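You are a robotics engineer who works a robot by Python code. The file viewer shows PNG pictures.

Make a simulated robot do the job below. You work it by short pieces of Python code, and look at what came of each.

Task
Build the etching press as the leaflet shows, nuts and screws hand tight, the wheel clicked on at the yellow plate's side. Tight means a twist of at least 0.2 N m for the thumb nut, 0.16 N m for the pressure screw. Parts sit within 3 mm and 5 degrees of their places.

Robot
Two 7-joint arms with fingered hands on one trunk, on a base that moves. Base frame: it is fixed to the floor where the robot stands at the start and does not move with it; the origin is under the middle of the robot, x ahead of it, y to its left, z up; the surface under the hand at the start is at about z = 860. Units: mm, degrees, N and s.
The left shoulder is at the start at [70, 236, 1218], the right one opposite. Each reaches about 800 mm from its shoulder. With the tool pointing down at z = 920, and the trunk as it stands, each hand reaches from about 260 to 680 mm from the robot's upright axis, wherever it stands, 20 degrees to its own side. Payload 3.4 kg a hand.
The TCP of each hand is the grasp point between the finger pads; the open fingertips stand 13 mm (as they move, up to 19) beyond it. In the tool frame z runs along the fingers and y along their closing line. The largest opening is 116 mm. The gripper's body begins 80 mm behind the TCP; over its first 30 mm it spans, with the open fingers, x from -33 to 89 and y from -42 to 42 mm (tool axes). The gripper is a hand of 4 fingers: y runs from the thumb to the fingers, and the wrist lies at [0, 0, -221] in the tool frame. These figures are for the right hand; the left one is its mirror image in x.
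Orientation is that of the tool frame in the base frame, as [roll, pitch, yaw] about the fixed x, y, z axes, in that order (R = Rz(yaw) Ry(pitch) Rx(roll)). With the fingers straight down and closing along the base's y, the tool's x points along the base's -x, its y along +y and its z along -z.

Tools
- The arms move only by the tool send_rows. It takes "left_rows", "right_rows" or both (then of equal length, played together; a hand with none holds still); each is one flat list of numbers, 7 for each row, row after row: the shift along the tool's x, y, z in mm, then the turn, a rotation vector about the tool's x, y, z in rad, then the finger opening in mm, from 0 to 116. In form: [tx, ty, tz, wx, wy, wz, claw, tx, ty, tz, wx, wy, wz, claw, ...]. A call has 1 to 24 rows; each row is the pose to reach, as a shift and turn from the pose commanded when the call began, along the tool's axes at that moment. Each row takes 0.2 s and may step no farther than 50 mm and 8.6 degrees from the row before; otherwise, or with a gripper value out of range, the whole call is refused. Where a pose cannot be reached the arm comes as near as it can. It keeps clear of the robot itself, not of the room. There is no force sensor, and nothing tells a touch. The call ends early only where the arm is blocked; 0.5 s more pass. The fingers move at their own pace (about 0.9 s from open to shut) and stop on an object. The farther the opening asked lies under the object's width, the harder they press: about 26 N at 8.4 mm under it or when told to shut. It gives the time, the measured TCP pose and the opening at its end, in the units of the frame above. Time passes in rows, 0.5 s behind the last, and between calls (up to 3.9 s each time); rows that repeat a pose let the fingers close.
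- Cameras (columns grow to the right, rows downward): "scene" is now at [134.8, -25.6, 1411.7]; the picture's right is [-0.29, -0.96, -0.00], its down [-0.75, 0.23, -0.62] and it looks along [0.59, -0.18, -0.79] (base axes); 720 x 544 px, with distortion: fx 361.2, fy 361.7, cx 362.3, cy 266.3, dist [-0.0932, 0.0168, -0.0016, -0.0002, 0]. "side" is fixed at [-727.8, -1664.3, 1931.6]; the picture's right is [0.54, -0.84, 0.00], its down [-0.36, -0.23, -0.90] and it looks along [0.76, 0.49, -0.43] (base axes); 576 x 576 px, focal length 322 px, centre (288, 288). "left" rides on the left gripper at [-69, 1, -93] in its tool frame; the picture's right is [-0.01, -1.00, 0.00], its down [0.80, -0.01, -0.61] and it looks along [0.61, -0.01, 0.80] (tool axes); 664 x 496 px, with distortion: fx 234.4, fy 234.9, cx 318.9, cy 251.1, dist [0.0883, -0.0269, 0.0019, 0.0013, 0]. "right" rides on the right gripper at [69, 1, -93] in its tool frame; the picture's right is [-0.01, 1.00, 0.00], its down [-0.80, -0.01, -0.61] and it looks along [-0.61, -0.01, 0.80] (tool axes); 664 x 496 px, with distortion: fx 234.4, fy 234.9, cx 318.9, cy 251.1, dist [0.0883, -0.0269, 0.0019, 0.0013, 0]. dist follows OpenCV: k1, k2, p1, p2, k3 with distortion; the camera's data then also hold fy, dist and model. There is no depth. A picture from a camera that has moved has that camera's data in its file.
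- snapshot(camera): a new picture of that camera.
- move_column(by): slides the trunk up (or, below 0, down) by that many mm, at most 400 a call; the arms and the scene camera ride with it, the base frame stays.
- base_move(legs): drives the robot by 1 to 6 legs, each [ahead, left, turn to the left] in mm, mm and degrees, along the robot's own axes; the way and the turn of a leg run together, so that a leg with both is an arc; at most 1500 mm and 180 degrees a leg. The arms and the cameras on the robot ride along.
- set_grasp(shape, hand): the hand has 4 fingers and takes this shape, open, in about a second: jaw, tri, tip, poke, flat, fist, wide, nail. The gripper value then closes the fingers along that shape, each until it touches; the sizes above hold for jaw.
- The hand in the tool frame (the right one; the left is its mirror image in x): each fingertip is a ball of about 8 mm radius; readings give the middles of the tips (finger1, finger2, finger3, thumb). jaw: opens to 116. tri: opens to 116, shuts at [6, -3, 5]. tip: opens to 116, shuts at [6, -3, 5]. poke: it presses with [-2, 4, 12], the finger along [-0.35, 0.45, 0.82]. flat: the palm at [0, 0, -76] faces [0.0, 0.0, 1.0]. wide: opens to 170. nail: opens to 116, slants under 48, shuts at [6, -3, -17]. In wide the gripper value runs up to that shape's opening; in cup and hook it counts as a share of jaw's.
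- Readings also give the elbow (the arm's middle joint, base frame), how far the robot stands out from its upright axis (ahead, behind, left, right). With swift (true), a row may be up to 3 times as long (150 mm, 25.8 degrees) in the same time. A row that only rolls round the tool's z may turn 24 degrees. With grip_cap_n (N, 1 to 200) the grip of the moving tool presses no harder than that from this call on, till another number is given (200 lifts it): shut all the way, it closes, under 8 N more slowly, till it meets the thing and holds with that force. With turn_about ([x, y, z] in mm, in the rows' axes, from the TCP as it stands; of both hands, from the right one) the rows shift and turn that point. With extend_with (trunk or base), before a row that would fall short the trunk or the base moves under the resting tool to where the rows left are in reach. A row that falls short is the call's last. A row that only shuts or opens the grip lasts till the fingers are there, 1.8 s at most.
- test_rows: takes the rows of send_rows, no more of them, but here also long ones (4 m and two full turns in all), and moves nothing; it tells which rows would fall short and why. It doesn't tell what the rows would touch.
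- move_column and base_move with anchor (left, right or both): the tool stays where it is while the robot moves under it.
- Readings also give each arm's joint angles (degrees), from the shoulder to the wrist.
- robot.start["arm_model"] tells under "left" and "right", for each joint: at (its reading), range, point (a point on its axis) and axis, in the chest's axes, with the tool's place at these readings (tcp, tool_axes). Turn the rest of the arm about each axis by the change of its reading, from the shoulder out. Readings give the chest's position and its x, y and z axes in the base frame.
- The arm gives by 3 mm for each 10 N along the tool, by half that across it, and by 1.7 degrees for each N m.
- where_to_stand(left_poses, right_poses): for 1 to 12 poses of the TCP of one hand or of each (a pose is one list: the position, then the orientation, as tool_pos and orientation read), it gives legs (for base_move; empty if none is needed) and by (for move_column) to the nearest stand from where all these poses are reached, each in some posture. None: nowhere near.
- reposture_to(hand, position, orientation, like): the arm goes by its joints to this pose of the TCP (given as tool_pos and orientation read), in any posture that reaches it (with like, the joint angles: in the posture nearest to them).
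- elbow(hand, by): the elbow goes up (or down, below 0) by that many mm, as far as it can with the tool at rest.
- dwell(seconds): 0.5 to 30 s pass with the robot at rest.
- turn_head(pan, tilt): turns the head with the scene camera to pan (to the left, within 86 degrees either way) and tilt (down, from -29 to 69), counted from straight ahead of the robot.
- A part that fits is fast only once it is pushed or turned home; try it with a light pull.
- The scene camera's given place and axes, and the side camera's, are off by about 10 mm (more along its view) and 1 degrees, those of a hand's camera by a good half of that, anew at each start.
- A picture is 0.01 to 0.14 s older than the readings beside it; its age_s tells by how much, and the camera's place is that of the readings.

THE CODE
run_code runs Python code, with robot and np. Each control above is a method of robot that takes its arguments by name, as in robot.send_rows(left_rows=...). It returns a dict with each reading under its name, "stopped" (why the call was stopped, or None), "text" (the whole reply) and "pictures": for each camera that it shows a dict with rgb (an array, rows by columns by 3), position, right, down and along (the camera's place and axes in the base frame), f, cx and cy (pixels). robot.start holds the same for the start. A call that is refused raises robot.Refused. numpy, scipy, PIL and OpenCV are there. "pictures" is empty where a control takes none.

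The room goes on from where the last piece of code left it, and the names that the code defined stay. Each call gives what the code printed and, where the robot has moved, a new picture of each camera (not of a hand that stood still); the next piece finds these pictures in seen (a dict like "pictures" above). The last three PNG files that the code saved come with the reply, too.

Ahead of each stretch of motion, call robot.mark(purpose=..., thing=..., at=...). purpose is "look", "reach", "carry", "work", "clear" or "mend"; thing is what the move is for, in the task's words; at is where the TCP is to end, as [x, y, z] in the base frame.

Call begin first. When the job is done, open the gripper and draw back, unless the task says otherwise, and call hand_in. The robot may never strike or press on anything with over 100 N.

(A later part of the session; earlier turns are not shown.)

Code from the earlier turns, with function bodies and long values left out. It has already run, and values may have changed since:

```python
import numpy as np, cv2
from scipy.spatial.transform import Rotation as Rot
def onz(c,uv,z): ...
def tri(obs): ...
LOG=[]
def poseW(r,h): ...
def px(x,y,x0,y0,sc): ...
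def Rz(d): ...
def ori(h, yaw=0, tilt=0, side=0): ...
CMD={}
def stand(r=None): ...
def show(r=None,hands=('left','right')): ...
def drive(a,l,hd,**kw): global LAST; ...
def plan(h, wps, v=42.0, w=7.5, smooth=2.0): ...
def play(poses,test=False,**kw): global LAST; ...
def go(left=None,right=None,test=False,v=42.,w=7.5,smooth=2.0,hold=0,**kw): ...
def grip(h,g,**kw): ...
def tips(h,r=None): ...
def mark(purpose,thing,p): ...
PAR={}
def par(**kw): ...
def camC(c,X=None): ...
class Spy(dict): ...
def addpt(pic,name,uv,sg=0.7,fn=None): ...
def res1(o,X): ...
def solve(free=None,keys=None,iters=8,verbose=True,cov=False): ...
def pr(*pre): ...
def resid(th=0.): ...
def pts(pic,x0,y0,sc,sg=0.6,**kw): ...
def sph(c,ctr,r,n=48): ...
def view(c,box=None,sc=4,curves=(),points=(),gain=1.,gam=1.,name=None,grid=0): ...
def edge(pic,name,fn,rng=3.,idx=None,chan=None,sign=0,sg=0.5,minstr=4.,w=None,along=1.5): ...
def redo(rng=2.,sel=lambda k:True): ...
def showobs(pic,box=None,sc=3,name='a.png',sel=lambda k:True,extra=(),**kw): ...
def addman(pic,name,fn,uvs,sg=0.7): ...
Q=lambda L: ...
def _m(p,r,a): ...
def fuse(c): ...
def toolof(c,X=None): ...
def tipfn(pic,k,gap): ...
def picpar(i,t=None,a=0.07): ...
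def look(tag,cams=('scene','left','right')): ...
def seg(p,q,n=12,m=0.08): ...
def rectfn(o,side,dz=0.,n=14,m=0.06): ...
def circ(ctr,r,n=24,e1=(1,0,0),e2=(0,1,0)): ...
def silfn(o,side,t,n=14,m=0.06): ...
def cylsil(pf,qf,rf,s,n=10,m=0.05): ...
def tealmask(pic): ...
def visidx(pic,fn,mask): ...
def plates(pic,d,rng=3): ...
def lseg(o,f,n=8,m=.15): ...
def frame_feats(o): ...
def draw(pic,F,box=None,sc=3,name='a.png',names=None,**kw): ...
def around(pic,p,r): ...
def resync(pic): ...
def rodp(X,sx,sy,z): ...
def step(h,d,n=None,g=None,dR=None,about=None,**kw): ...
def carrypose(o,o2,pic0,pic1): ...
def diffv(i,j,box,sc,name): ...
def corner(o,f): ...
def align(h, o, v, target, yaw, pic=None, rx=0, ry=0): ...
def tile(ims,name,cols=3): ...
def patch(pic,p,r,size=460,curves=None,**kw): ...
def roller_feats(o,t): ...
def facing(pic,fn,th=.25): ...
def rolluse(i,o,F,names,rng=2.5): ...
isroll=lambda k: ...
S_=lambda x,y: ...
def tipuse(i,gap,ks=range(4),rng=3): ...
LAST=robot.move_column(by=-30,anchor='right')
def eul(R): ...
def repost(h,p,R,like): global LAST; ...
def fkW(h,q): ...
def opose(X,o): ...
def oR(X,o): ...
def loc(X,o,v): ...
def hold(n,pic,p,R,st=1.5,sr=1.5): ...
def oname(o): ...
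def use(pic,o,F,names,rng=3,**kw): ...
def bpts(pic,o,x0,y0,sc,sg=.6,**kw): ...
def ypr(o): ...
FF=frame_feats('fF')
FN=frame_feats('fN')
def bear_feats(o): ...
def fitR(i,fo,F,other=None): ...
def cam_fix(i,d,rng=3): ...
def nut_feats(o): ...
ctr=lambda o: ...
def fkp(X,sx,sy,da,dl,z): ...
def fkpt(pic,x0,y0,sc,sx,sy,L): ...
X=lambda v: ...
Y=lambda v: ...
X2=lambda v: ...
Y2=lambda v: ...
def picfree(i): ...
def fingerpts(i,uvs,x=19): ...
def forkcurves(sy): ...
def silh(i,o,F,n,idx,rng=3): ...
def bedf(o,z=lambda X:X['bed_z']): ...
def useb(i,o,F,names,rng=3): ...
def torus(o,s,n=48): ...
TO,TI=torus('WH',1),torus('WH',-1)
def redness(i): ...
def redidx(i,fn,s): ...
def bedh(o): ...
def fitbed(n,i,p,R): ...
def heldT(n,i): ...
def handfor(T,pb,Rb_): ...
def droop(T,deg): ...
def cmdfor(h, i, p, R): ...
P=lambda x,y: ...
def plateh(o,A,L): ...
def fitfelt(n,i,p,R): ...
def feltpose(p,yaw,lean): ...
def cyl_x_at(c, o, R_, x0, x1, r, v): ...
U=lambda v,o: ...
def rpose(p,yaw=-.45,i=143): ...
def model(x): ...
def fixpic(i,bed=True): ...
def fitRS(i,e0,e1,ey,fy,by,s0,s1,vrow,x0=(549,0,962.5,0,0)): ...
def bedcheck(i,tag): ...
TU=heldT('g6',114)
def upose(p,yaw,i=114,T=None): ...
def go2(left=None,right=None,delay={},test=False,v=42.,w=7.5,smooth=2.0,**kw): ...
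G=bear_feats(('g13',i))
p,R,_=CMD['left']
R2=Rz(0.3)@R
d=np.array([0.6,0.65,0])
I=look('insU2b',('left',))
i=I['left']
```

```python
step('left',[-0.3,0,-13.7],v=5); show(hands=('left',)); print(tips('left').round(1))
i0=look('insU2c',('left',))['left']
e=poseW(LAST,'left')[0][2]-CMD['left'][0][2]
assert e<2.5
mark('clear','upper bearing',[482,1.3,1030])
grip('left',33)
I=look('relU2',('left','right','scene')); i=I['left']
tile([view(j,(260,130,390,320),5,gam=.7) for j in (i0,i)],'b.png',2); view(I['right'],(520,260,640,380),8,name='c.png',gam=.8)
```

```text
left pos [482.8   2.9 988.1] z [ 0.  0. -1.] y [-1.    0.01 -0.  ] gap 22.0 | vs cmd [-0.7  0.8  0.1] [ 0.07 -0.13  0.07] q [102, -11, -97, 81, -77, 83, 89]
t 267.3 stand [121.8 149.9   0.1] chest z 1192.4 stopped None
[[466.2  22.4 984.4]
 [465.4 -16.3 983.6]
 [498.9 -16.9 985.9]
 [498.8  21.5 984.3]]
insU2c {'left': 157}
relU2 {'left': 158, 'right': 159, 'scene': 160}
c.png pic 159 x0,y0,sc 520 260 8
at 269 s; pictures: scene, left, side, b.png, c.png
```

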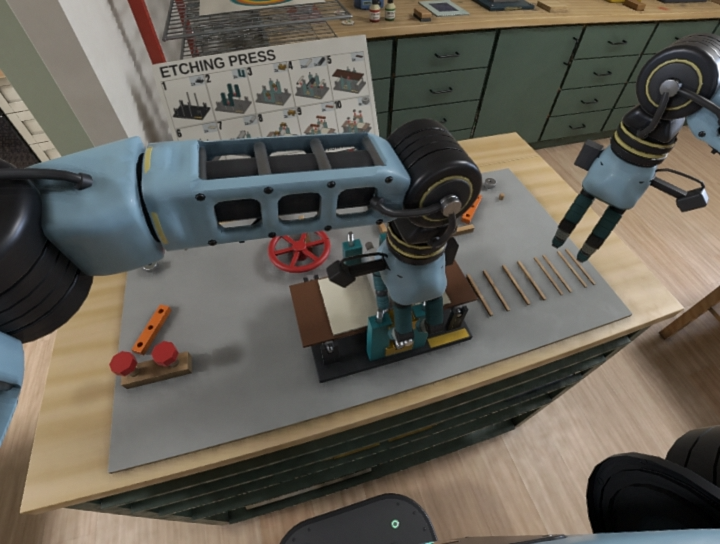

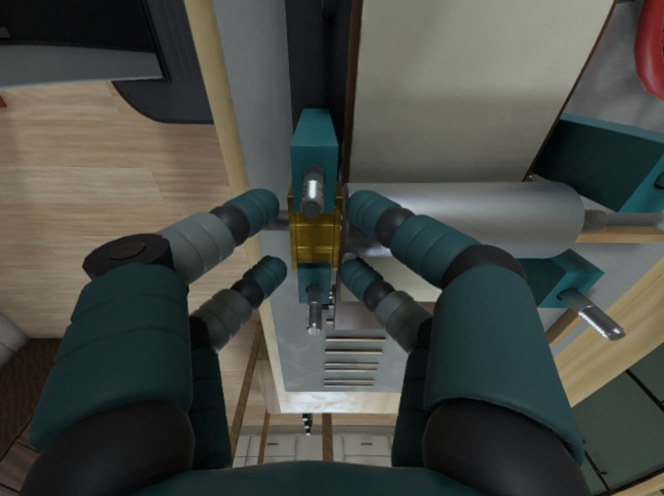

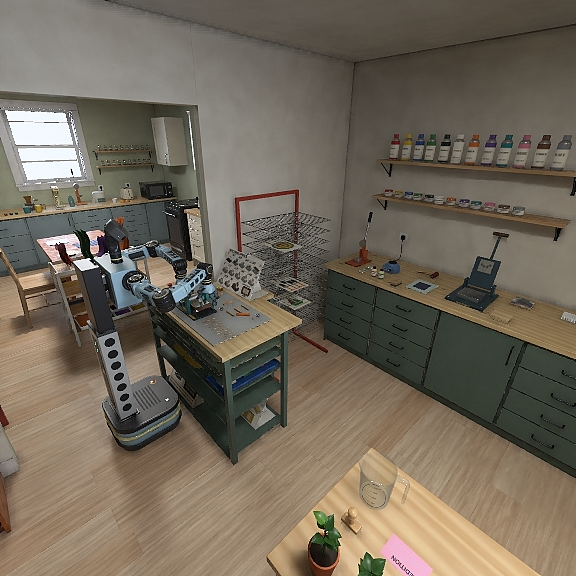

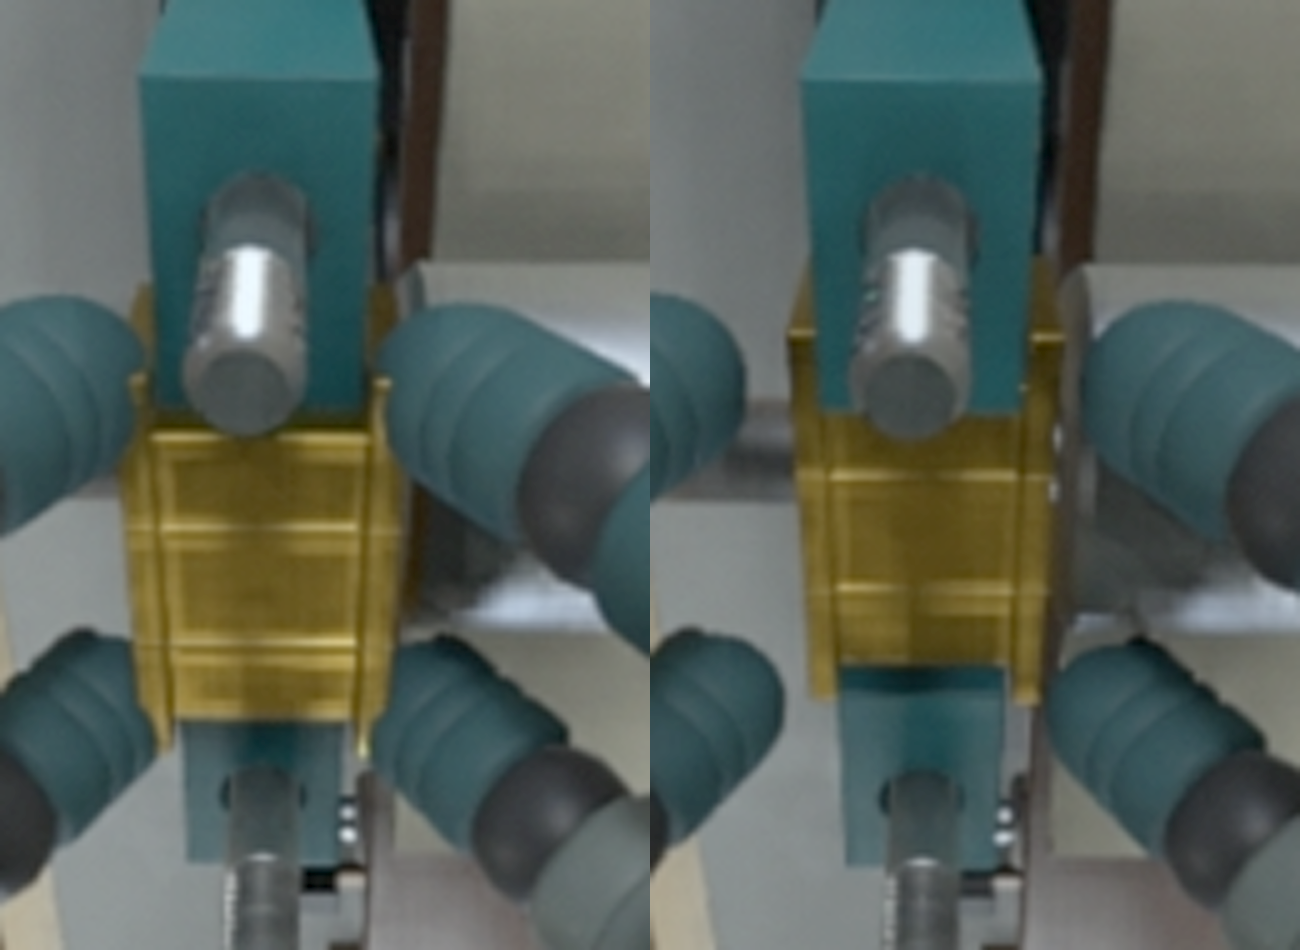

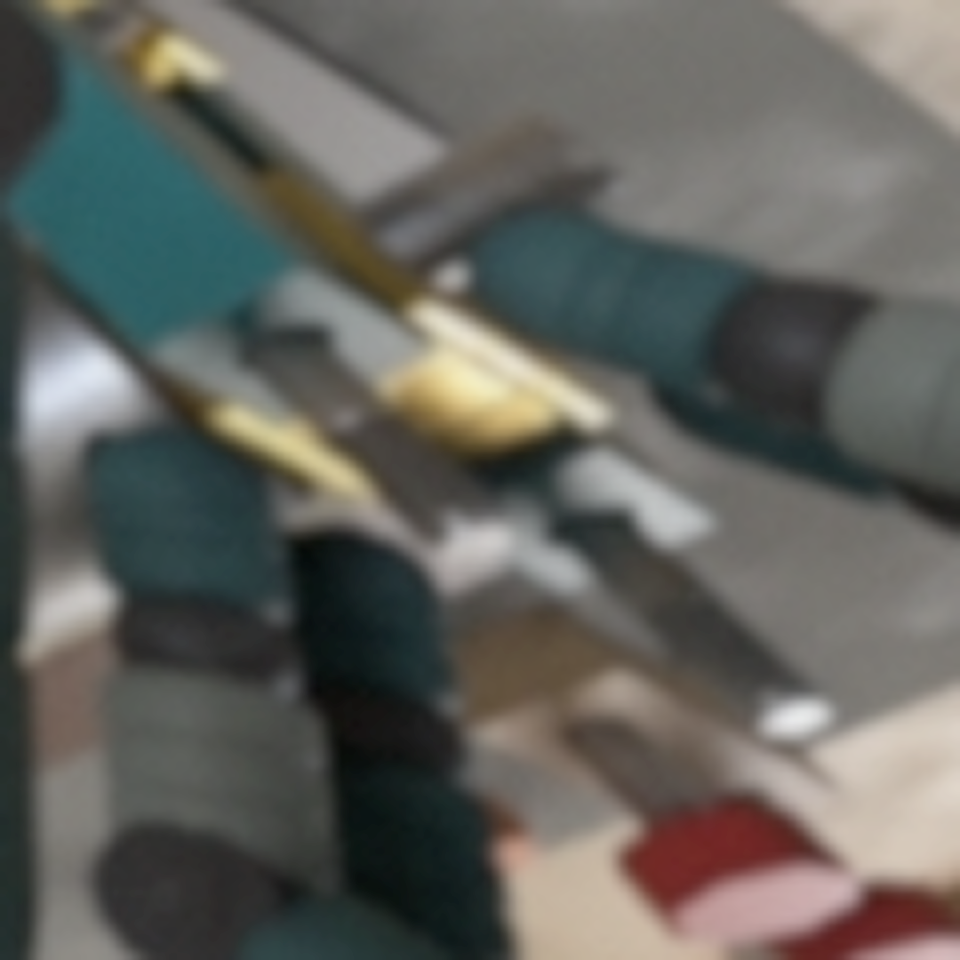

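```python
i=158
use(i,'fN',FN,'topOL topNL topFL vONL vOFL topOR',2.5); use(i,'fF',FF,'topOL topIL topNL vONL topNR topFR topIR',2.5)
solve(free=picfree(i))
c=camC(LOG[i]); P=lambda x,y:px(x-650,y,260,130,5)
for z in (978,979.7,982): print(z,[onz(c,P(*q),z)[0].round(1).tolist() for q in [(790,333),(1062,337),(812,703),(1040,706)]])
# base outline from the scene picture
c=camC(LOG[160]); view(160,(260,480,460,544),6,name='a.png',gam=.6)
view(151,(100,0,260,140),6,name='b.png',gam=.6)
```

```text
rms px 0.705 n 6
978 [[469.9, 22.3, 978.0], [494.5, 21.9, 978.0], [468.8, -22.3, 978.0], [494.7, -22.8, 978.0]]
979.7 [[470.1, 23.1, 979.7], [494.4, 22.7, 979.7], [469.0, -20.8, 979.7], [494.6, -21.3, 979.7]]
982 [[470.4, 24.1, 982.0], [494.1, 23.7, 982.0], [469.4, -18.7, 982.0], [494.3, -19.2, 982.0]]
a.png pic 160 x0,y0,sc 260 480 6
b.png pic 151 x0,y0,sc 100 0 6
at 269 s; pictures: a.png, b.png
```

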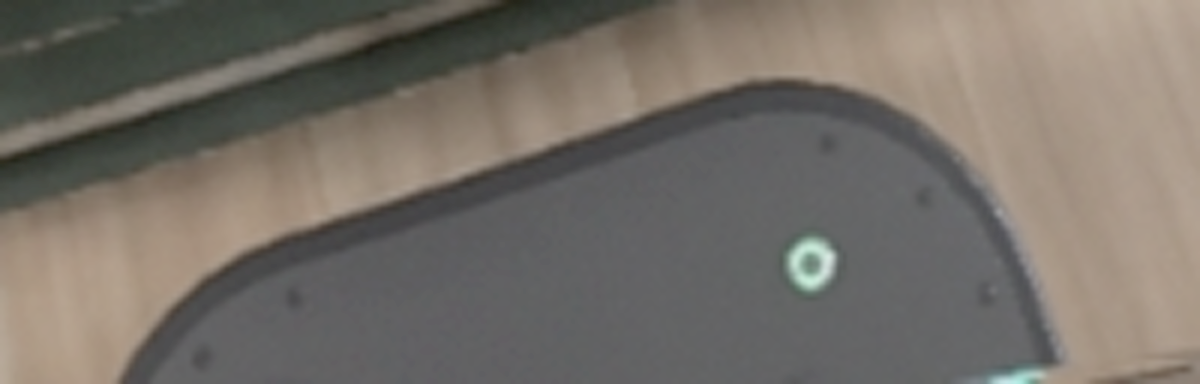

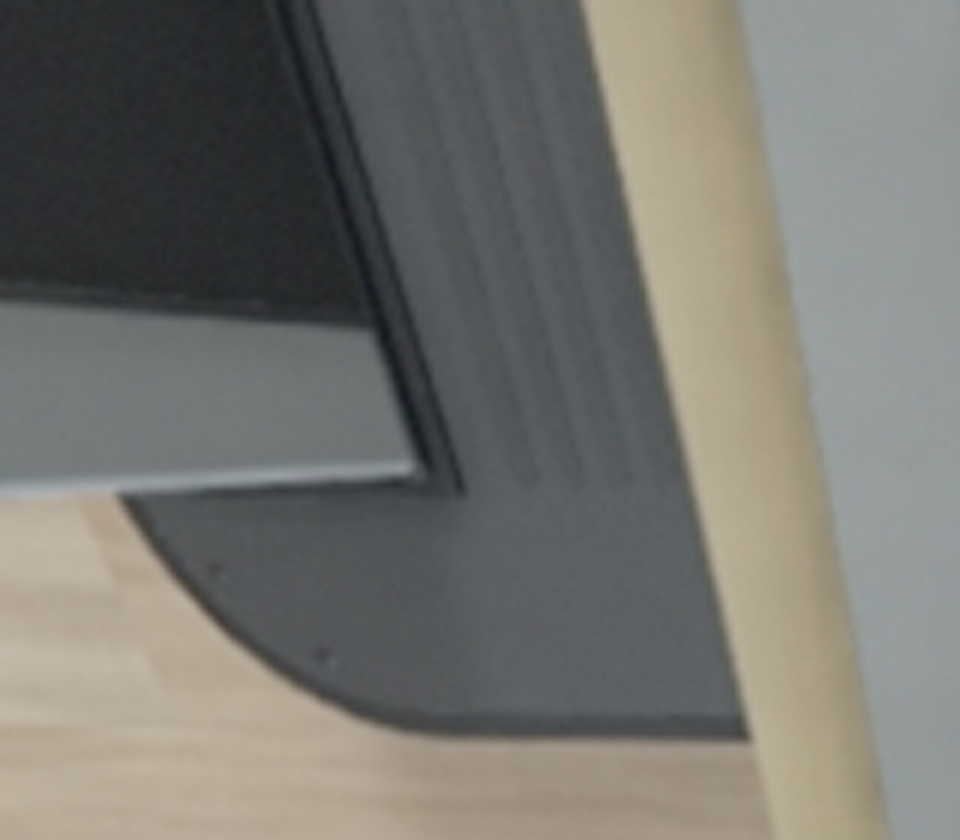

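```python
c160,c159,c151=camC(LOG[160]),camC(LOG[159]),camC(LOG[151])
t=tri([(c160,px(811,263,260,480,6)),(c159,np.array([450.5,70.]))]); print(t); zt=t[0][2]
st=stand()
ol=np.array([onz(c160,px(x,y,260,480,6),zt-10)[0] for x,y in [(120,380),(190,292),(300,232),(500,162),(720,90),(790,78),(880,102),(960,160),(1020,250),(1062,355)]]); print((ol[:,:2]-st[:2]).round(0))
print((np.array([onz(c151,px(x,y,100,0,6),zt-10)[0] for x,y in [(118,495),(220,630),(350,718),(450,738),(745,742)]])[:,:2]-st[:2]).round(0))
for z in (100,150,200): print(z,[onz(c160,px(x,y,260,480,6),z)[0].round(0) for x,y in [(0,212),(400,95),(680,0)]])
print(tri([(c160,px(400,95,260,480,6)),(c160,px(400,95,260,480,6))]) if False else '')
view(159,(380,0,664,200),4,name='a.png',gam=.6)
print(robot.start['arm_model']['left'].keys() if isinstance(robot.start['arm_model']['left'],dict) else '')
```

```text
(array([262.44,  26.27, 249.32]), [array([-0.4, -0.5]), array([ 0.3, -0.7])])
[[ 184.  181.]
 [ 209.  145.]
 [ 218.   92.]
 [ 220.   -3.]
 [ 219. -108.]
 [ 214. -141.]
 [ 191. -178.]
 [ 157. -204.]
 [ 115. -217.]
 [  71. -219.]]
[[-214. -122.]
 [-193. -176.]
 [-145. -213.]
 [ -98. -222.]
 [  56. -221.]]
100 [array([399., 401., 100.]), array([396., 192., 100.]), array([397.,  38., 100.])]
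150 [array([394., 391., 150.]), array([391., 189., 150.]), array([392.,  41., 150.])]
200 [array([389., 380., 200.]), array([386., 186., 200.]), array([387.,  45., 200.])]

a.png pic 159 x0,y0,sc 380 0 4
dict_keys(['at', 'range', 'point', 'axis', 'slides', 'tcp', 'tool_axes'])
at 269 s; pictures: a.png
```

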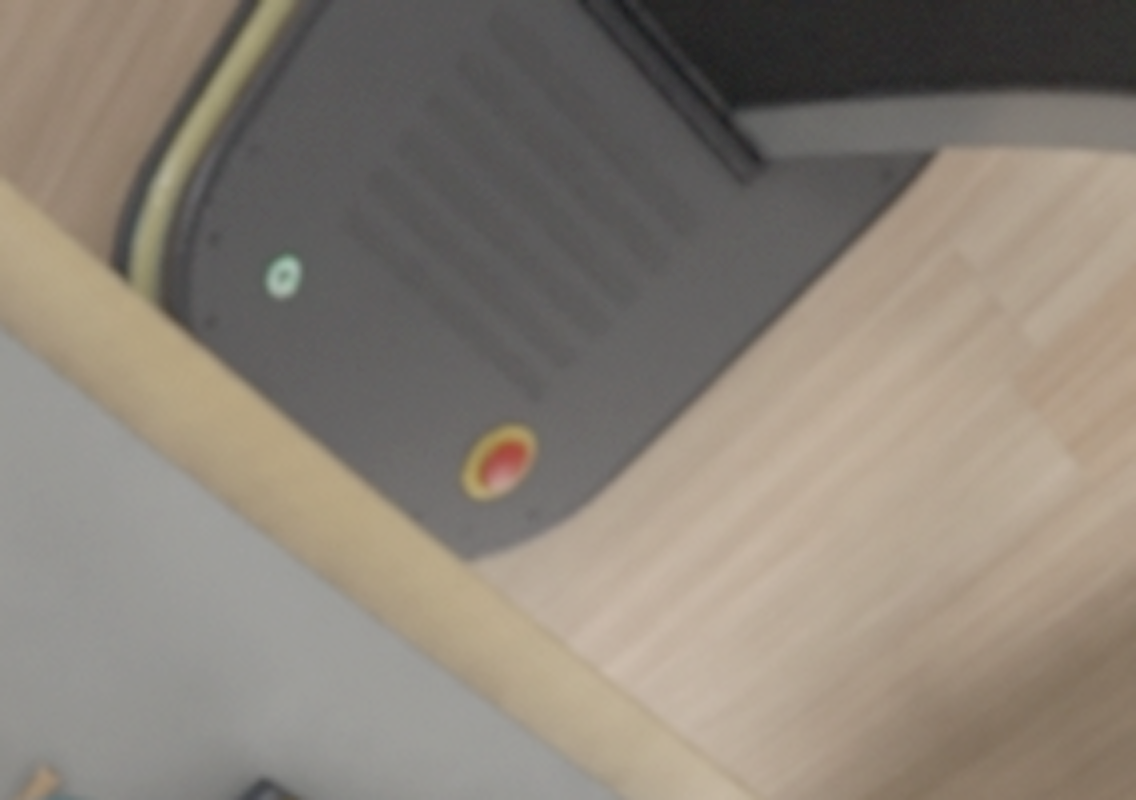

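```python
pr('U1')
p,R,_=CMD['left']; Ru=ori('left',281.4)
mark('reach','upper bearing',[826,150.5,889.5])
go(left=[(p+[0,0,42],R,33,25),(np.array([520,25,1038.]),R,33),(np.array([620,110,1030.]),Ru,33)])
drive(92,-20,-30,anchor='left'); show(); print(LAST['text'][:300])
I=look('stand4',('left','scene'))
u=np.array([PAR['U1_a'],PAR['U1_l'],0])
go(left=[(u+[-30,0,960],Ru,33),(u+[0,0,915],Ru,33),(u+[0,0,888],Ru,33)],test=True)
```

```text
U1 a=825.73(0.28) l=150.65(0.42) z=891.75(0.70) yaw=11.55(0.27)
left pos [ 618.7  107.3 1030.3] z [-0. -0. -1.] y [-0.98 -0.19  0.  ] gap 34.5 | vs cmd [0. 0. 0.] [0. 0. 0.] q [108, 86, -98, 117, -84, 98, 72]
right pos [ 206.3 -574.1 1037.9] z [ 0. -0. -1.] y [0. 1. 0.] gap 51.5 | vs cmd [0. 0. 0.] [0. 0. 0.] q [99, 92, -87, 115, -85, 101, 83]
t 275.9 stand [ 92.  -18.2 -29.9] chest z 1192.9 stopped None
time_s: 275.9
left_tool_pos: [626.3, -45.6, 1030.3]
left_orientation: [179.9, -0.1, -93.1]
left_finger_gap: 34.5
left_shape: jaw
left_fingertips: [[-18.6, 23.6, 4.1], [18.7, 23.6, 3.4], [19.3, -24.2, 3.8], [-18.8, -24.8, 4.2]]
left_joint angles: [108.3, 86.4, -98.0, 117.0, -84.3, 98.4, 72.2]
left_el
stand4 {'left': 161, 'scene': 162}
every row is in reach
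left fingertips at the last pose, as now bent (base frame): [[814.0, -34.0, 884.0], [812.0, -72.0, 884.0], [861.0, -74.0, 884.0], [863.0, -37.0, 884.0]]
at 276 s; pictures: scene, right, left, side
```

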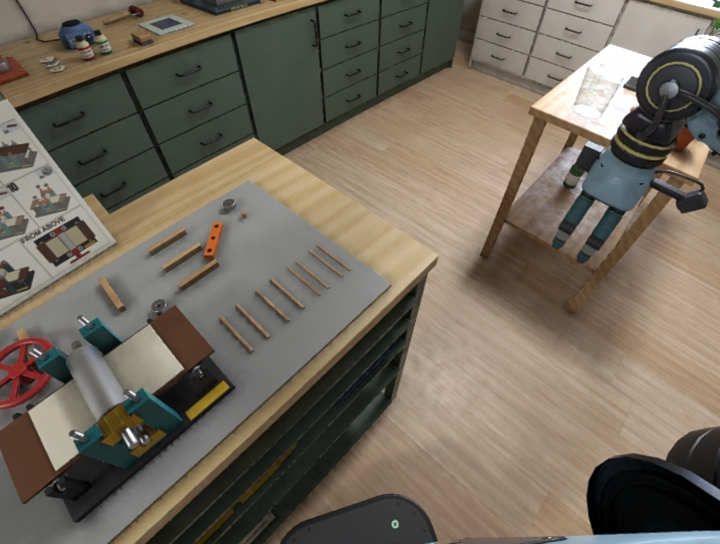

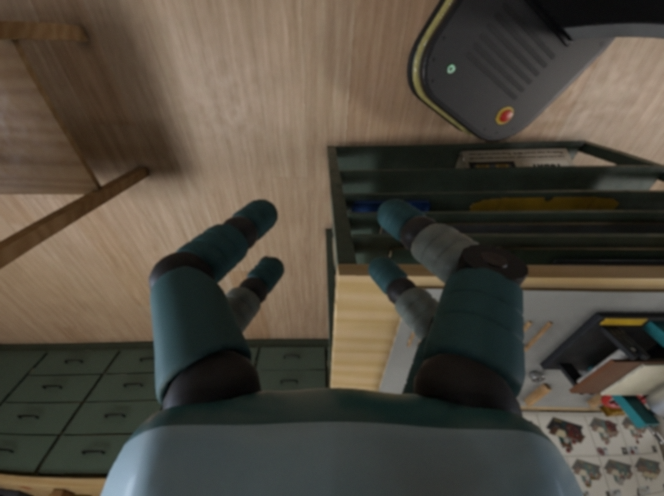

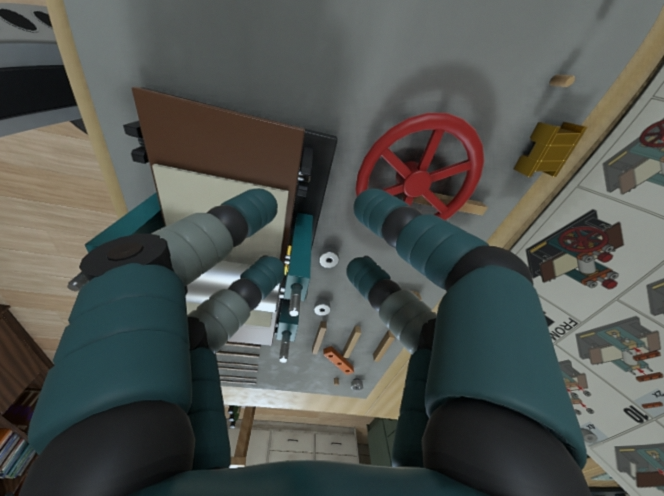

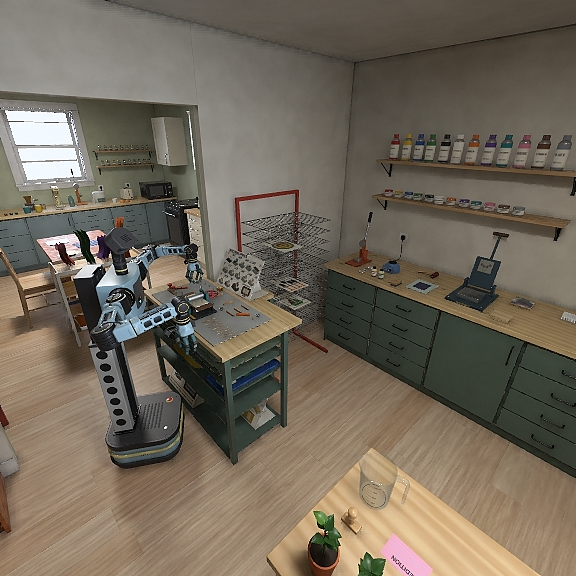

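```python
i=161
for n,fn in (('o',TO),('i',TI)): edge(i,'WH.'+n,fn,3,idx=redidx(i,fn,1),minstr=3)
use(i,'fF',FF,'topOL topNL topFL vONL vOFL',2.5); plates(i,dict(mat='N'))
solve(free=picfree(i)); resync(i)
c=camC(LOG[i]); print('leaflet foot',[onz(c,np.array(q,float),868)[0].round(0) for q in [(655,75),(560,198),(490,270)]],'peg',onz(c,np.array([570.,80]),882)[0].round(0))
FU1=bear_feats('U1')
go(left=[(u+[-45,-8,965],Ru,33),(u+[0,0,935],Ru,33),(u+[0,0,911],Ru,33,22)]); show(hands=('left',))
I=look('overU1',('left',)); i=I['left']
draw(i,FU1,(250,140,400,290),6,'a.png',gam=.7)
```

```text
rms px 0.724 n 6
resync left [-0.03 -0.14  0.11] [ 0.05 -0.03  0.04]
leaflet foot [array([880., 219., 868.]), array([889., 109., 868.]), array([884.,  -0., 868.])] peg [802. 199. 882.]
left pos [826.6 150.3 909.8] z [-0. -0. -1.] y [-0.98 -0.2   0.  ] gap 34.1 | vs cmd [ 0.9 -0.3 -1.2] [-0.12  0.08 -0.  ] q [88, 54, -100, 45, -82, 80, 32]
t 278.9 stand [ 92.  -18.1 -29.9] chest z 1193.2 stopped None
overU1 {'left': 163}
a.png pic 163 x0,y0,sc 250 140 6
at 279 s; pictures: scene, left, side, a.png
```

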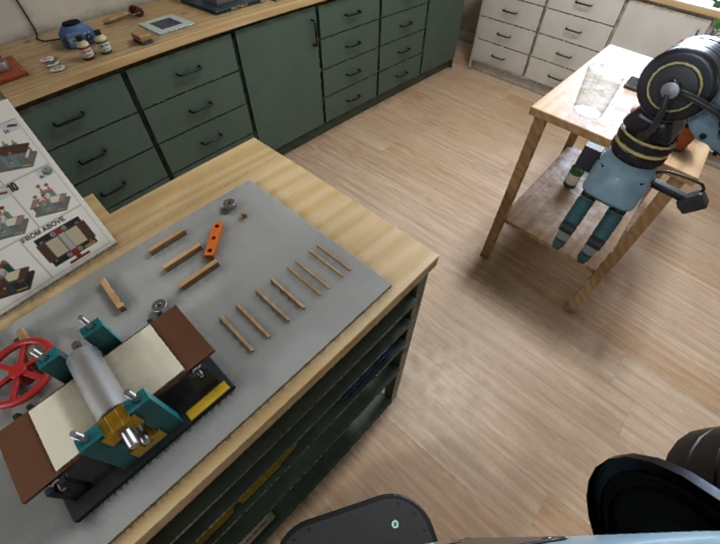

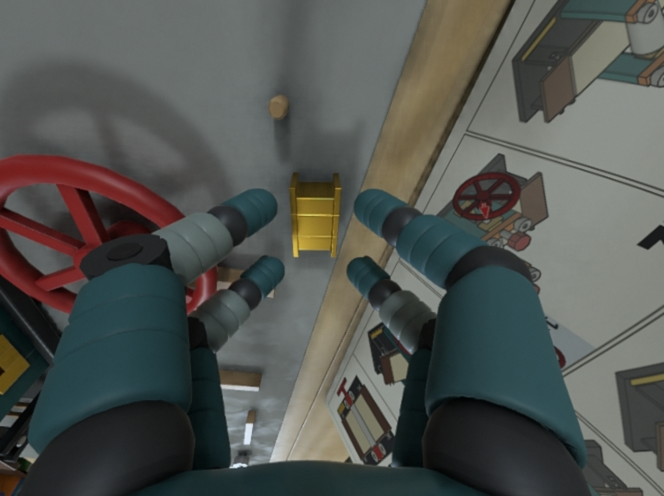

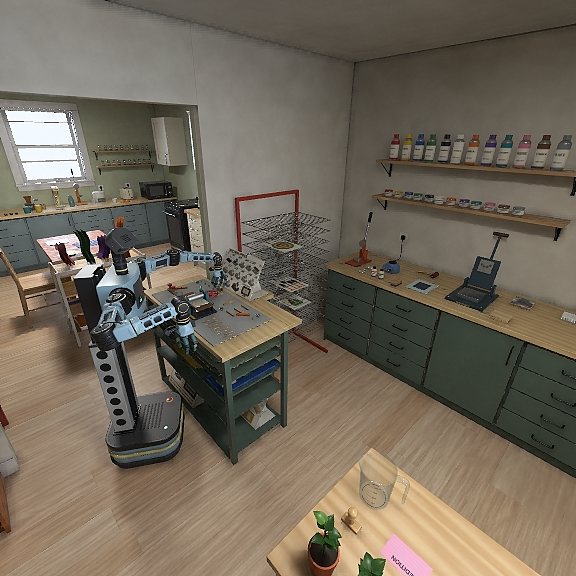

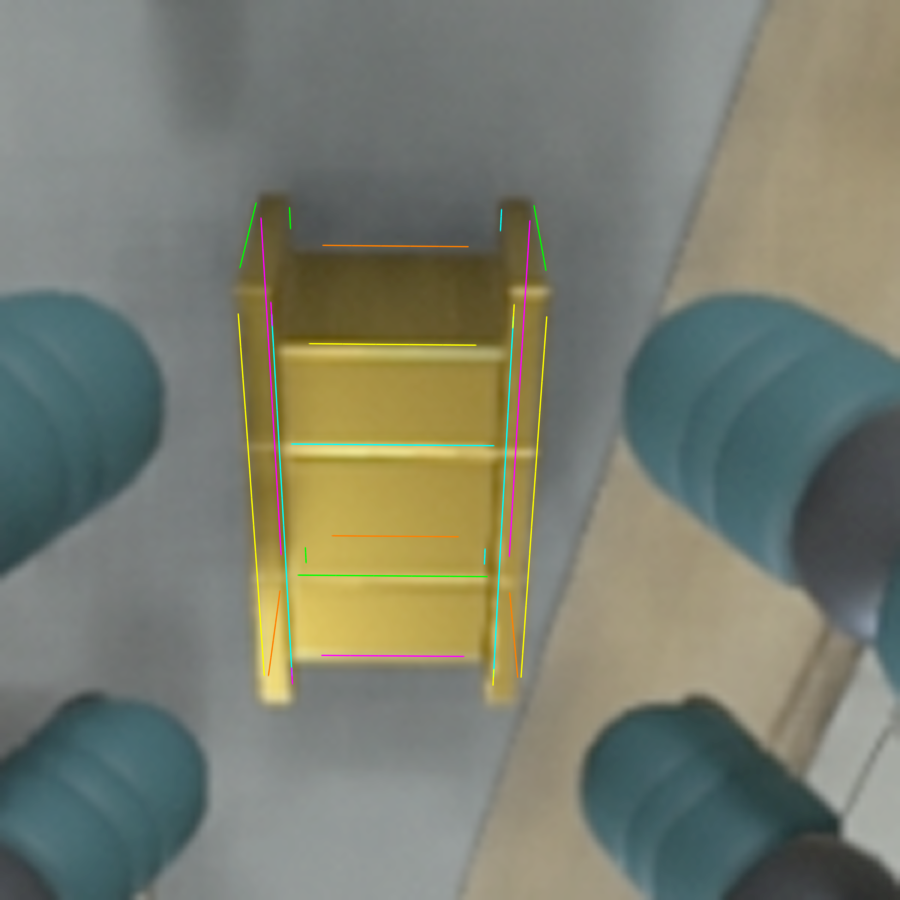

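```python
import inspect
print(LOG[163]['name'], LOG[163].keys())
print([k for k in PAR if k.startswith('U1') or k.startswith('be_') or k.startswith('U2')])
for k in PAR:
    if k.startswith('be_') or k.startswith('U1'): print(k, round(PAR[k],2))
print(list(FU1.keys()))
draw(163,FU1,(230,150,430,350),4,'a.png')
view(163,None,1.5,name='b.png');
```

```text
left dict_keys(['position', 'right', 'down', 'along', 'f', 'cx', 'cy', 'fy', 'dist', 'model', 'age_s', 'rgb', 'name', 'tag', 'id', 'rd', 'raw', 'fused', 'cmd'])
['be_T', 'be_t', 'be_W', 'be_w', 'be_H', 'be_n', 'be_D', 'U1_a', 'U1_l', 'U1_z', 'U1_yaw', 'U2_a', 'U2_l', 'U2_z', 'U2_yaw']
be_T 24.88
be_t 19.52
be_W 41.79
be_w 31.79
be_H 21.52
be_n 13.45
be_D 9.43
U1_a 825.73
U1_l 150.65
U1_z 891.75
U1_yaw 11.55
['topp', 'inp', 'botp', 'vpP', 'vpM', 'topm', 'inm', 'botm', 'vmP', 'vmM', 'endP', 'notP', 'endM', 'notM', 'lowP', 'earpP', 'learpP', 'earmP', 'learmP', 'lowM', 'earpM', 'learpM', 'earmM', 'learmM']
a.png pic 163 x0,y0,sc 230 150 4
b.png pic 163 x0,y0,sc 0 0 1.5
at 279 s; pictures: a.png, b.png
```

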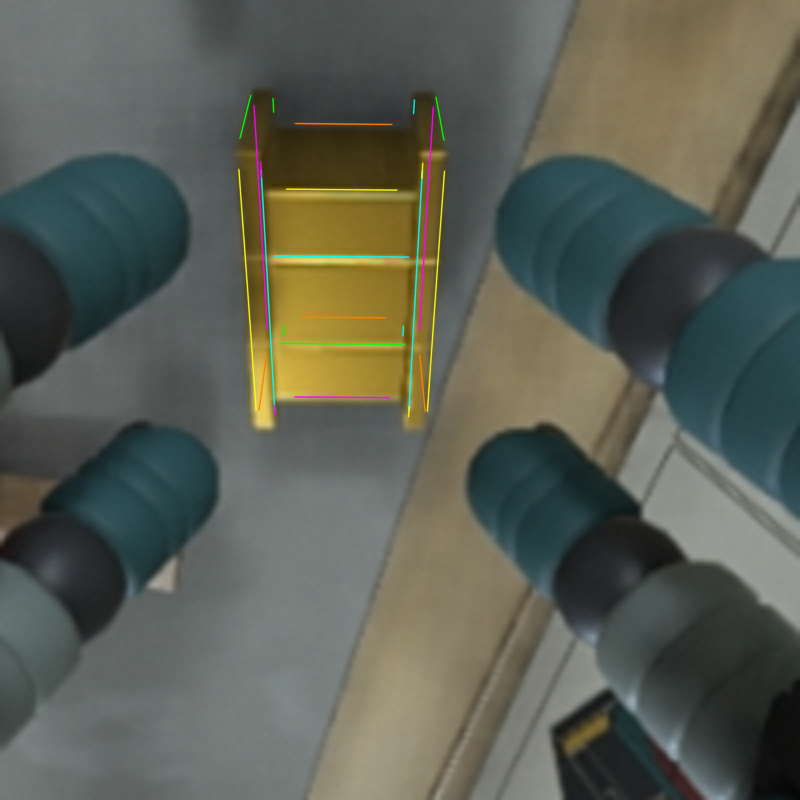

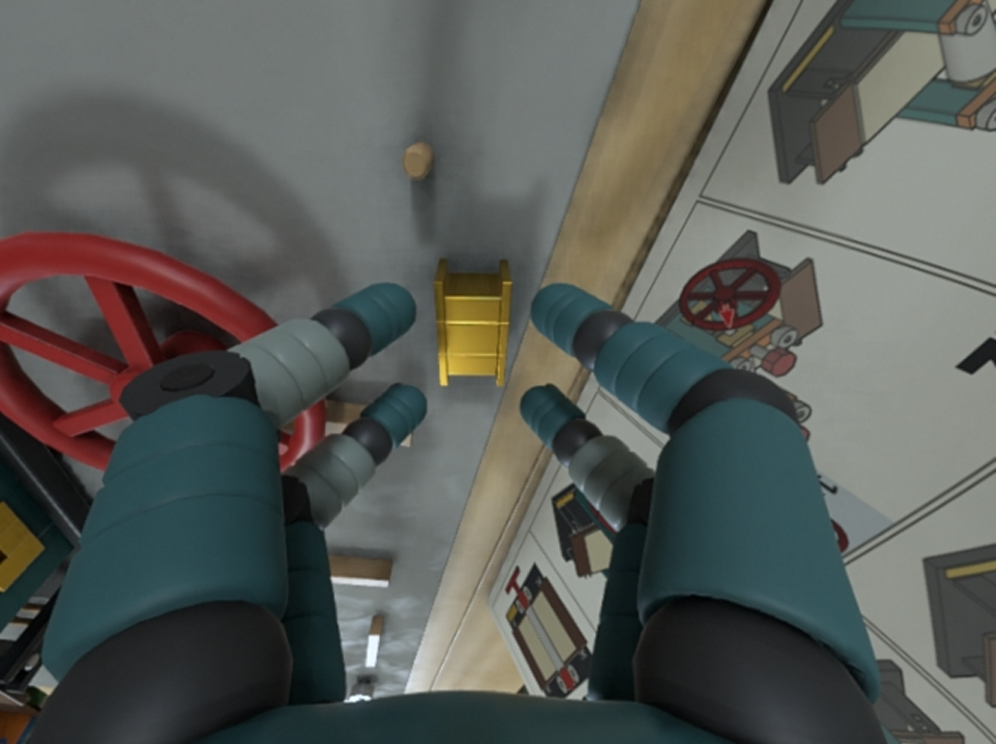

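```python
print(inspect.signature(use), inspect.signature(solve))
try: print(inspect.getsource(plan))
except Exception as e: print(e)
old={k:PAR[k] for k in ('U1_a','U1_l','U1_z','U1_yaw')}
use(163,'U1',FU1,'endP endM lowP lowM topp topm',2.5)
solve(free=lambda k:k in('U1_a','U1_l','U1_yaw'))
print({k:round(PAR[k],2) for k in old}, old)
draw(163,FU1,(270,160,370,270),7,'a.png')
print(toolof(LOG[163]), LOG[163]['cmd']['left'][0])
```

```text
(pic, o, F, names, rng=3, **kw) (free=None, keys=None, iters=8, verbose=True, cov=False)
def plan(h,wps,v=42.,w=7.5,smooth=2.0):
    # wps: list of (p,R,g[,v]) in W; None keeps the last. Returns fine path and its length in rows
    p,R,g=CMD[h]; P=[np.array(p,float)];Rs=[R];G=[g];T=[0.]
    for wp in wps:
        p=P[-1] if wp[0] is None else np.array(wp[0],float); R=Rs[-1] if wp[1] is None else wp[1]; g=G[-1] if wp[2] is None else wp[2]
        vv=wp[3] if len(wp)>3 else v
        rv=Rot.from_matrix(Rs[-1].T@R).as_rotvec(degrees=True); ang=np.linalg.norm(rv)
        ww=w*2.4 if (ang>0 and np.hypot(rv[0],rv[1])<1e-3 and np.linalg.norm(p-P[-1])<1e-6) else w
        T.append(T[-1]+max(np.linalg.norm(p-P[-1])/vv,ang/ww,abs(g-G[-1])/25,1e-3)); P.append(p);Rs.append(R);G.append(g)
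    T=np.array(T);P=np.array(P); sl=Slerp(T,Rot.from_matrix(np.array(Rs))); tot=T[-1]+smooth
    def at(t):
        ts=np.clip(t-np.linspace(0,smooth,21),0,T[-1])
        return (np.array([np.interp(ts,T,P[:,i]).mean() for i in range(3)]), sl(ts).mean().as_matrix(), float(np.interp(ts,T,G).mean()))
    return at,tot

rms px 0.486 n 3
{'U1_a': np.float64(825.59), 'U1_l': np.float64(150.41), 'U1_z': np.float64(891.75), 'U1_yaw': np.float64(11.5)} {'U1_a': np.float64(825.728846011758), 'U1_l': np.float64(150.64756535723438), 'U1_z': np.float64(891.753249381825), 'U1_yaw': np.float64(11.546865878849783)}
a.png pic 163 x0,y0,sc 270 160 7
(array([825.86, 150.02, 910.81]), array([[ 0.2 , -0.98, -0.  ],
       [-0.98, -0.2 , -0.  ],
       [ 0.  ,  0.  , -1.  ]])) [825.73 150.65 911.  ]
at 279 s; pictures: a.png
```

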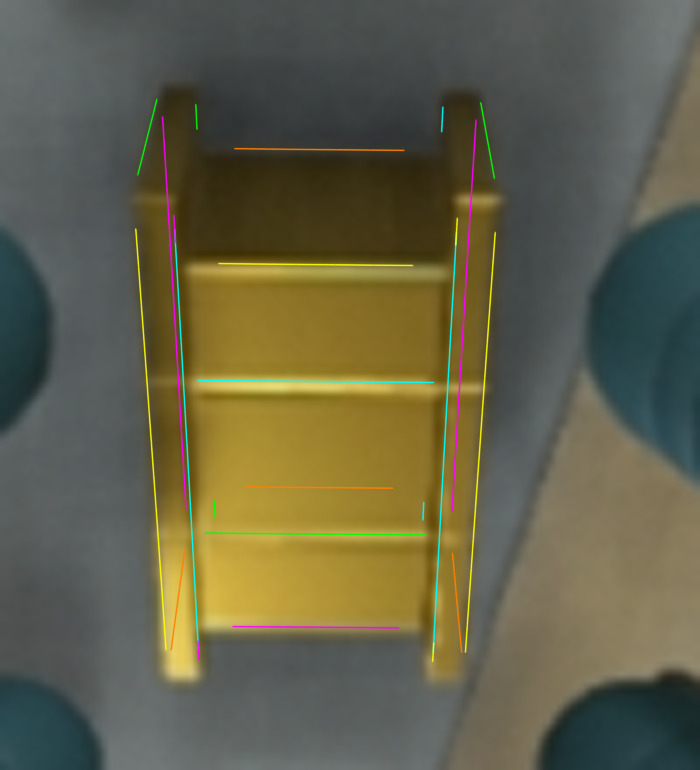

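```python
p=np.array([825.55,150.6,889.4])
mark('reach','upper bearing',p)
go(left=[(p,Ru,33,14)],smooth=1.0)
grip('left',14); show(hands=('left',))
I=look('U1grip',('left',)); print(I)
draw(I[0],FU1,(230,170,430,370),4,'a.png')
```

```text
left pos [826.6 149.3 889.2] z [-0. -0. -1.] y [-0.98 -0.2   0.  ] gap 21.0 | vs cmd [ 1.1 -1.3 -0.2] [-0.22  0.06 -0.  ] q [85, 53, -100, 43, -82, 78, 31]
t 281.0 stand [ 92.  -18.1 -29.9] chest z 1193.2 stopped None
U1grip {'left': 164}
{'left': 164}
Traceback (most recent call last):
  File "code182", line 6, in <module>
    draw(I[0],FU1,(230,170,430,370),4,'a.png')
         ~^^^
KeyError: 0
at 281 s; pictures: scene, left, side
```

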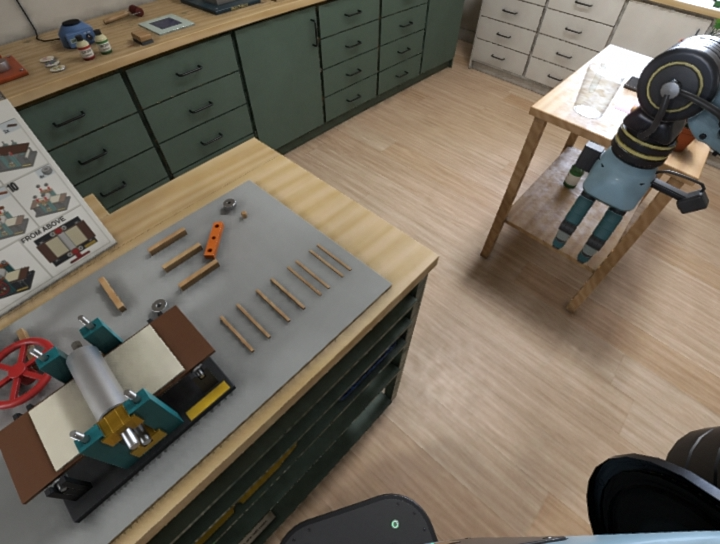

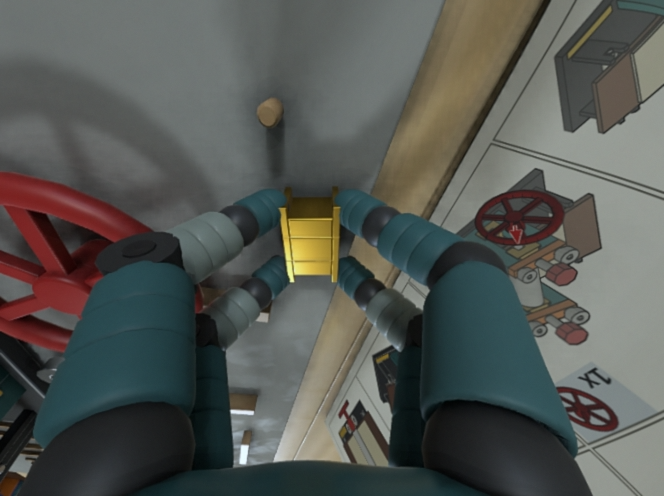

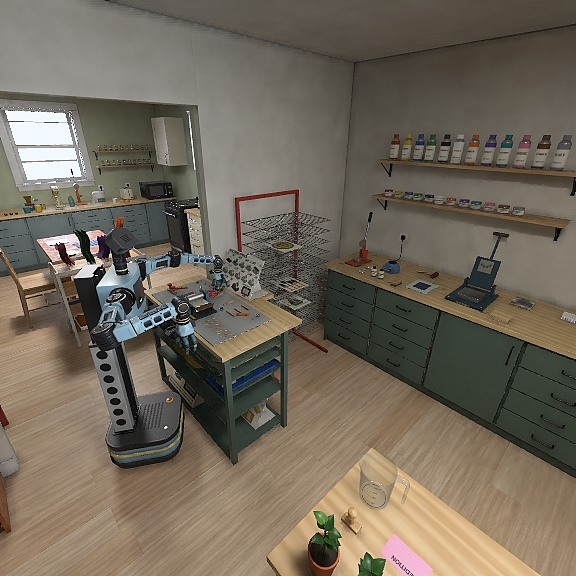

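```python
draw(164,FU1,(250,170,380,300),6,'a.png')
print(tips('left'))
# look at the previous history of the near bearing handling
print([ (i,LOG[i]['name'],LOG[i]['tag']) for i in range(145,len(LOG))])
print([k for k in PAR if k.startswith('U2')], [k for k in PAR if 'U2' in k][:40])
```

```text
a.png pic 164 x0,y0,sc 250 170 6
[[804.66 164.15 885.07]
 [813.05 126.57 886.4 ]
 [846.2  133.66 884.64]
 [837.5  169.75 884.71]]
[(145, 'scene', 'hoverRS'), (146, 'right', 'relRS'), (147, 'scene', 'relRS'), (148, 'right', 'relRS2'), (149, 'right', 'reRS'), (150, 'right', 'reRS2'), (151, 'left', 'hoverU2'), (152, 'scene', 'hoverU2'), (153, 'left', 'insU2'), (154, 'right', 'insU2r'), (155, 'scene', 'insU2r'), (156, 'left', 'insU2b'), (157, 'left', 'insU2c'), (158, 'left', 'relU2'), (159, 'right', 'relU2'), (160, 'scene', 'relU2'), (161, 'left', 'stand4'), (162, 'scene', 'stand4'), (163, 'left', 'overU1'), (164, 'left', 'U1grip')]
['U2_a', 'U2_l', 'U2_z', 'U2_yaw'] ['U2_a', 'U2_l', 'U2_z', 'U2_yaw']
at 281 s; pictures: a.png
```

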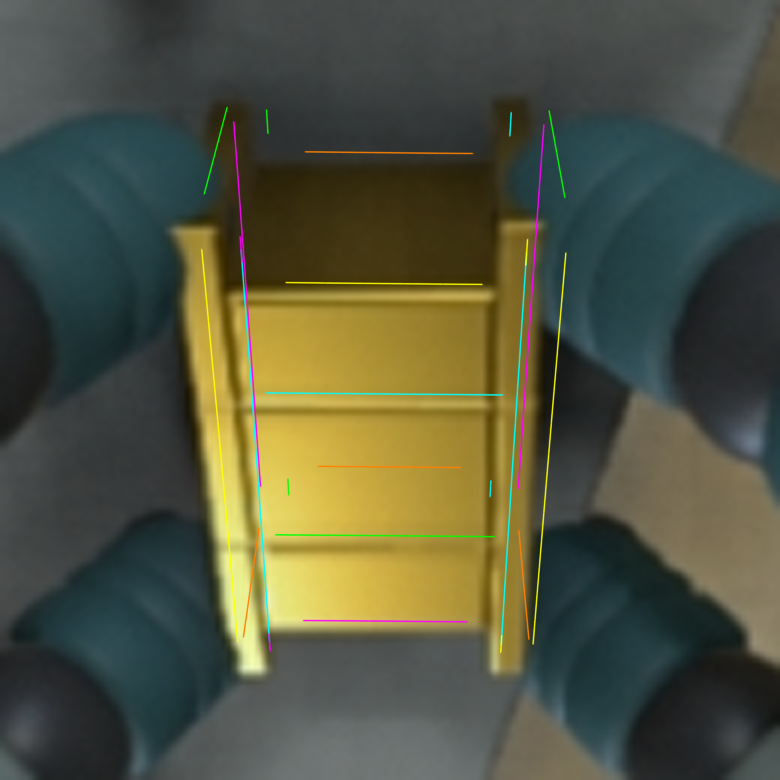

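```python
hold('U1',164,np.array([824.0,149.6,891.7]),Rz(12.5))
FH=bear_feats(('U1',164))
for rng in (3,2):
    use(164,('U1',164),FH,'endP endM lowP lowM topp topm',rng)
    solve(free=lambda k:k.startswith('U1') and '164' in k)
print([k for k in PAR if '164' in k])
draw(164,FH,(250,170,380,300),6,'a.png')
TU=heldT('U1',164); print(TU[0], ypr(oR(PAR,('U1',164))))
```

```text
Traceback (most recent call last):
  File "code184", line 5, in <module>
    solve(free=lambda k:k.startswith('U1') and '164' in k)
    ~~~~~^^^^^^^^^^^^^^^^^^^^^^^^^^^^^^^^^^^^^^^^^^^^^^^^^
ValueError: zero-size array to reduction operation maximum which has no identity
at 281 s; pictures: none, as the robot has not moved
```

```python
print(list(PAR.keys())[-30:])
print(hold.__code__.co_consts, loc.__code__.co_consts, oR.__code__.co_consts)
```

```text
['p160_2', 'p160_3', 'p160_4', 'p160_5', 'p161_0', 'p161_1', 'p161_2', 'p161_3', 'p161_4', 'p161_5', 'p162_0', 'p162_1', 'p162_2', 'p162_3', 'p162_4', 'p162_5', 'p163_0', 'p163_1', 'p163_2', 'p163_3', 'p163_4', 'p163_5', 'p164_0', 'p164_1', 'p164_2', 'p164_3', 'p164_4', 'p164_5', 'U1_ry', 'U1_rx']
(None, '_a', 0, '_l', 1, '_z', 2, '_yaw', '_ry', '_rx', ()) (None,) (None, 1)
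at 281 s; pictures: none, as the robot has not moved
```

```python
for rng in (3,2):
    use(164,('U1',164),FH,'endP endM lowP lowM topp topm',rng)
    solve(free=lambda k:k.startswith('U1_'))
draw(164,FH,(250,170,380,300),6,'a.png')
TU=heldT('U1',164); print(TU[0], ypr(oR(PAR,('U1',164))), {k:round(float(PAR[k]),2) for k in PAR if k.startswith('U1_')})
print(toolof(LOG[164]))
```

```text
rms px 154.01 n 6
rms px 154.009 n 6
a.png pic 164 x0,y0,sc 250 170 6
Traceback (most recent call last):
  File "code186", line 5, in <module>
    TU=heldT('U1',164); print(TU[0], ypr(oR(PAR,('U1',164))), {k:round(float(PAR[k]),2) for k in PAR if k.startswith('U1_')})
                                     ~~~^^^^^^^^^^^^^^^^^^^^
numpy._core._exceptions._UFuncNoLoopError: ufunc 'add' did not contain a loop with signature matching types (dtype('float64'), dtype('<U2')) -> None
at 281 s; pictures: a.png
```

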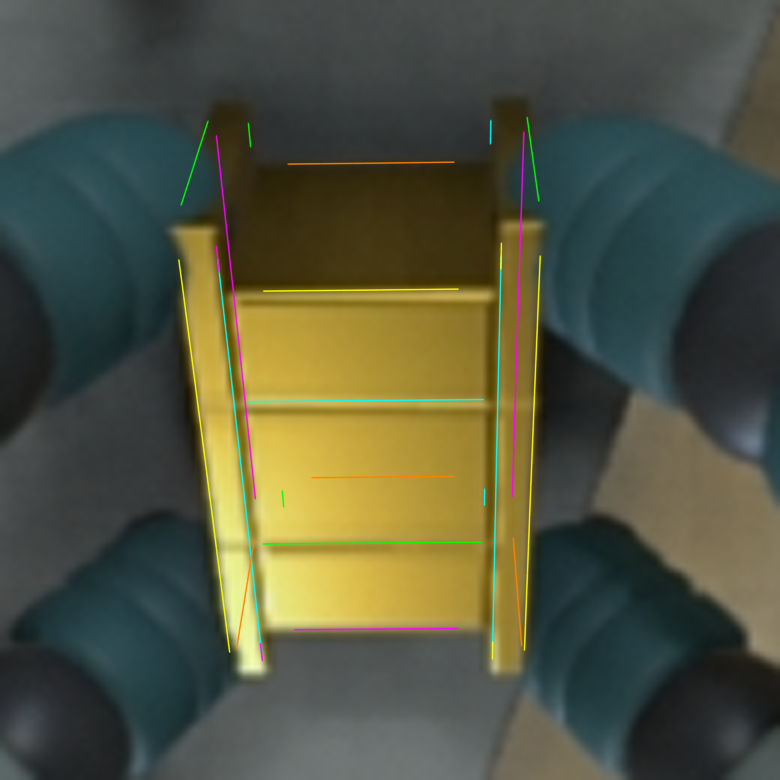

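```python
p0=loc(PAR,('U1',164),[0,0,0]); R0=oR(PAR,('U1',164))
hold('U1h',164,p0,R0)
FH=bear_feats(('U1h',164))
for rng in (2.5,2):
    use(164,('U1h',164),FH,'endP endM lowP lowM topp topm',rng)
    solve(free=lambda k:k.startswith('U1h_'))
draw(164,FH,(250,170,380,300),6,'a.png')
TU=heldT('U1h',164); print(TU[0], Rot.from_matrix(oR(PAR,('U1h',164))).as_euler('xyz',degrees=True), loc(PAR,('U1h',164),[0,0,0]))
print(toolof(LOG[164]))
ph,Rh=handfor(TU,[617.6,0.4,1018],Rz(0.0)); print(ph, Rot.from_matrix(Rh@ori('left',270).T).as_rotvec(degrees=True))
pc=CMD['left'][0]
wp=[(pc+[0,0,45],Ru,14,25),(np.array([770,110,1046]),None,14),(np.array([ph[0],ph[1],1046]),Rh,14),(ph,Rh,14,15)]
go(left=wp,test=True)
```

```text
rms px 0.271 n 6
rms px 0.27 n 6
a.png pic 164 x0,y0,sc 250 170 6
[-0.91  1.56 -2.38] [-1.01 -0.71 13.14] [824.53 149.51 891.75]
(array([826.24, 148.91, 889.37]), array([[ 0.2 , -0.98, -0.  ],
       [-0.98, -0.2 , -0.  ],
       [ 0.  ,  0.  , -1.  ]]))
[ 619.1    -0.53 1015.58] [ 0.76  0.85 -1.72]
every row is in reach
left fingertips at the last pose, as now bent (base frame): [[587.0, -128.0, 1012.0], [577.0, -164.0, 1011.0], [611.0, -174.0, 1011.0], [619.0, -137.0, 1011.0]]
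at 281 s; pictures: scene, side, a.png
```

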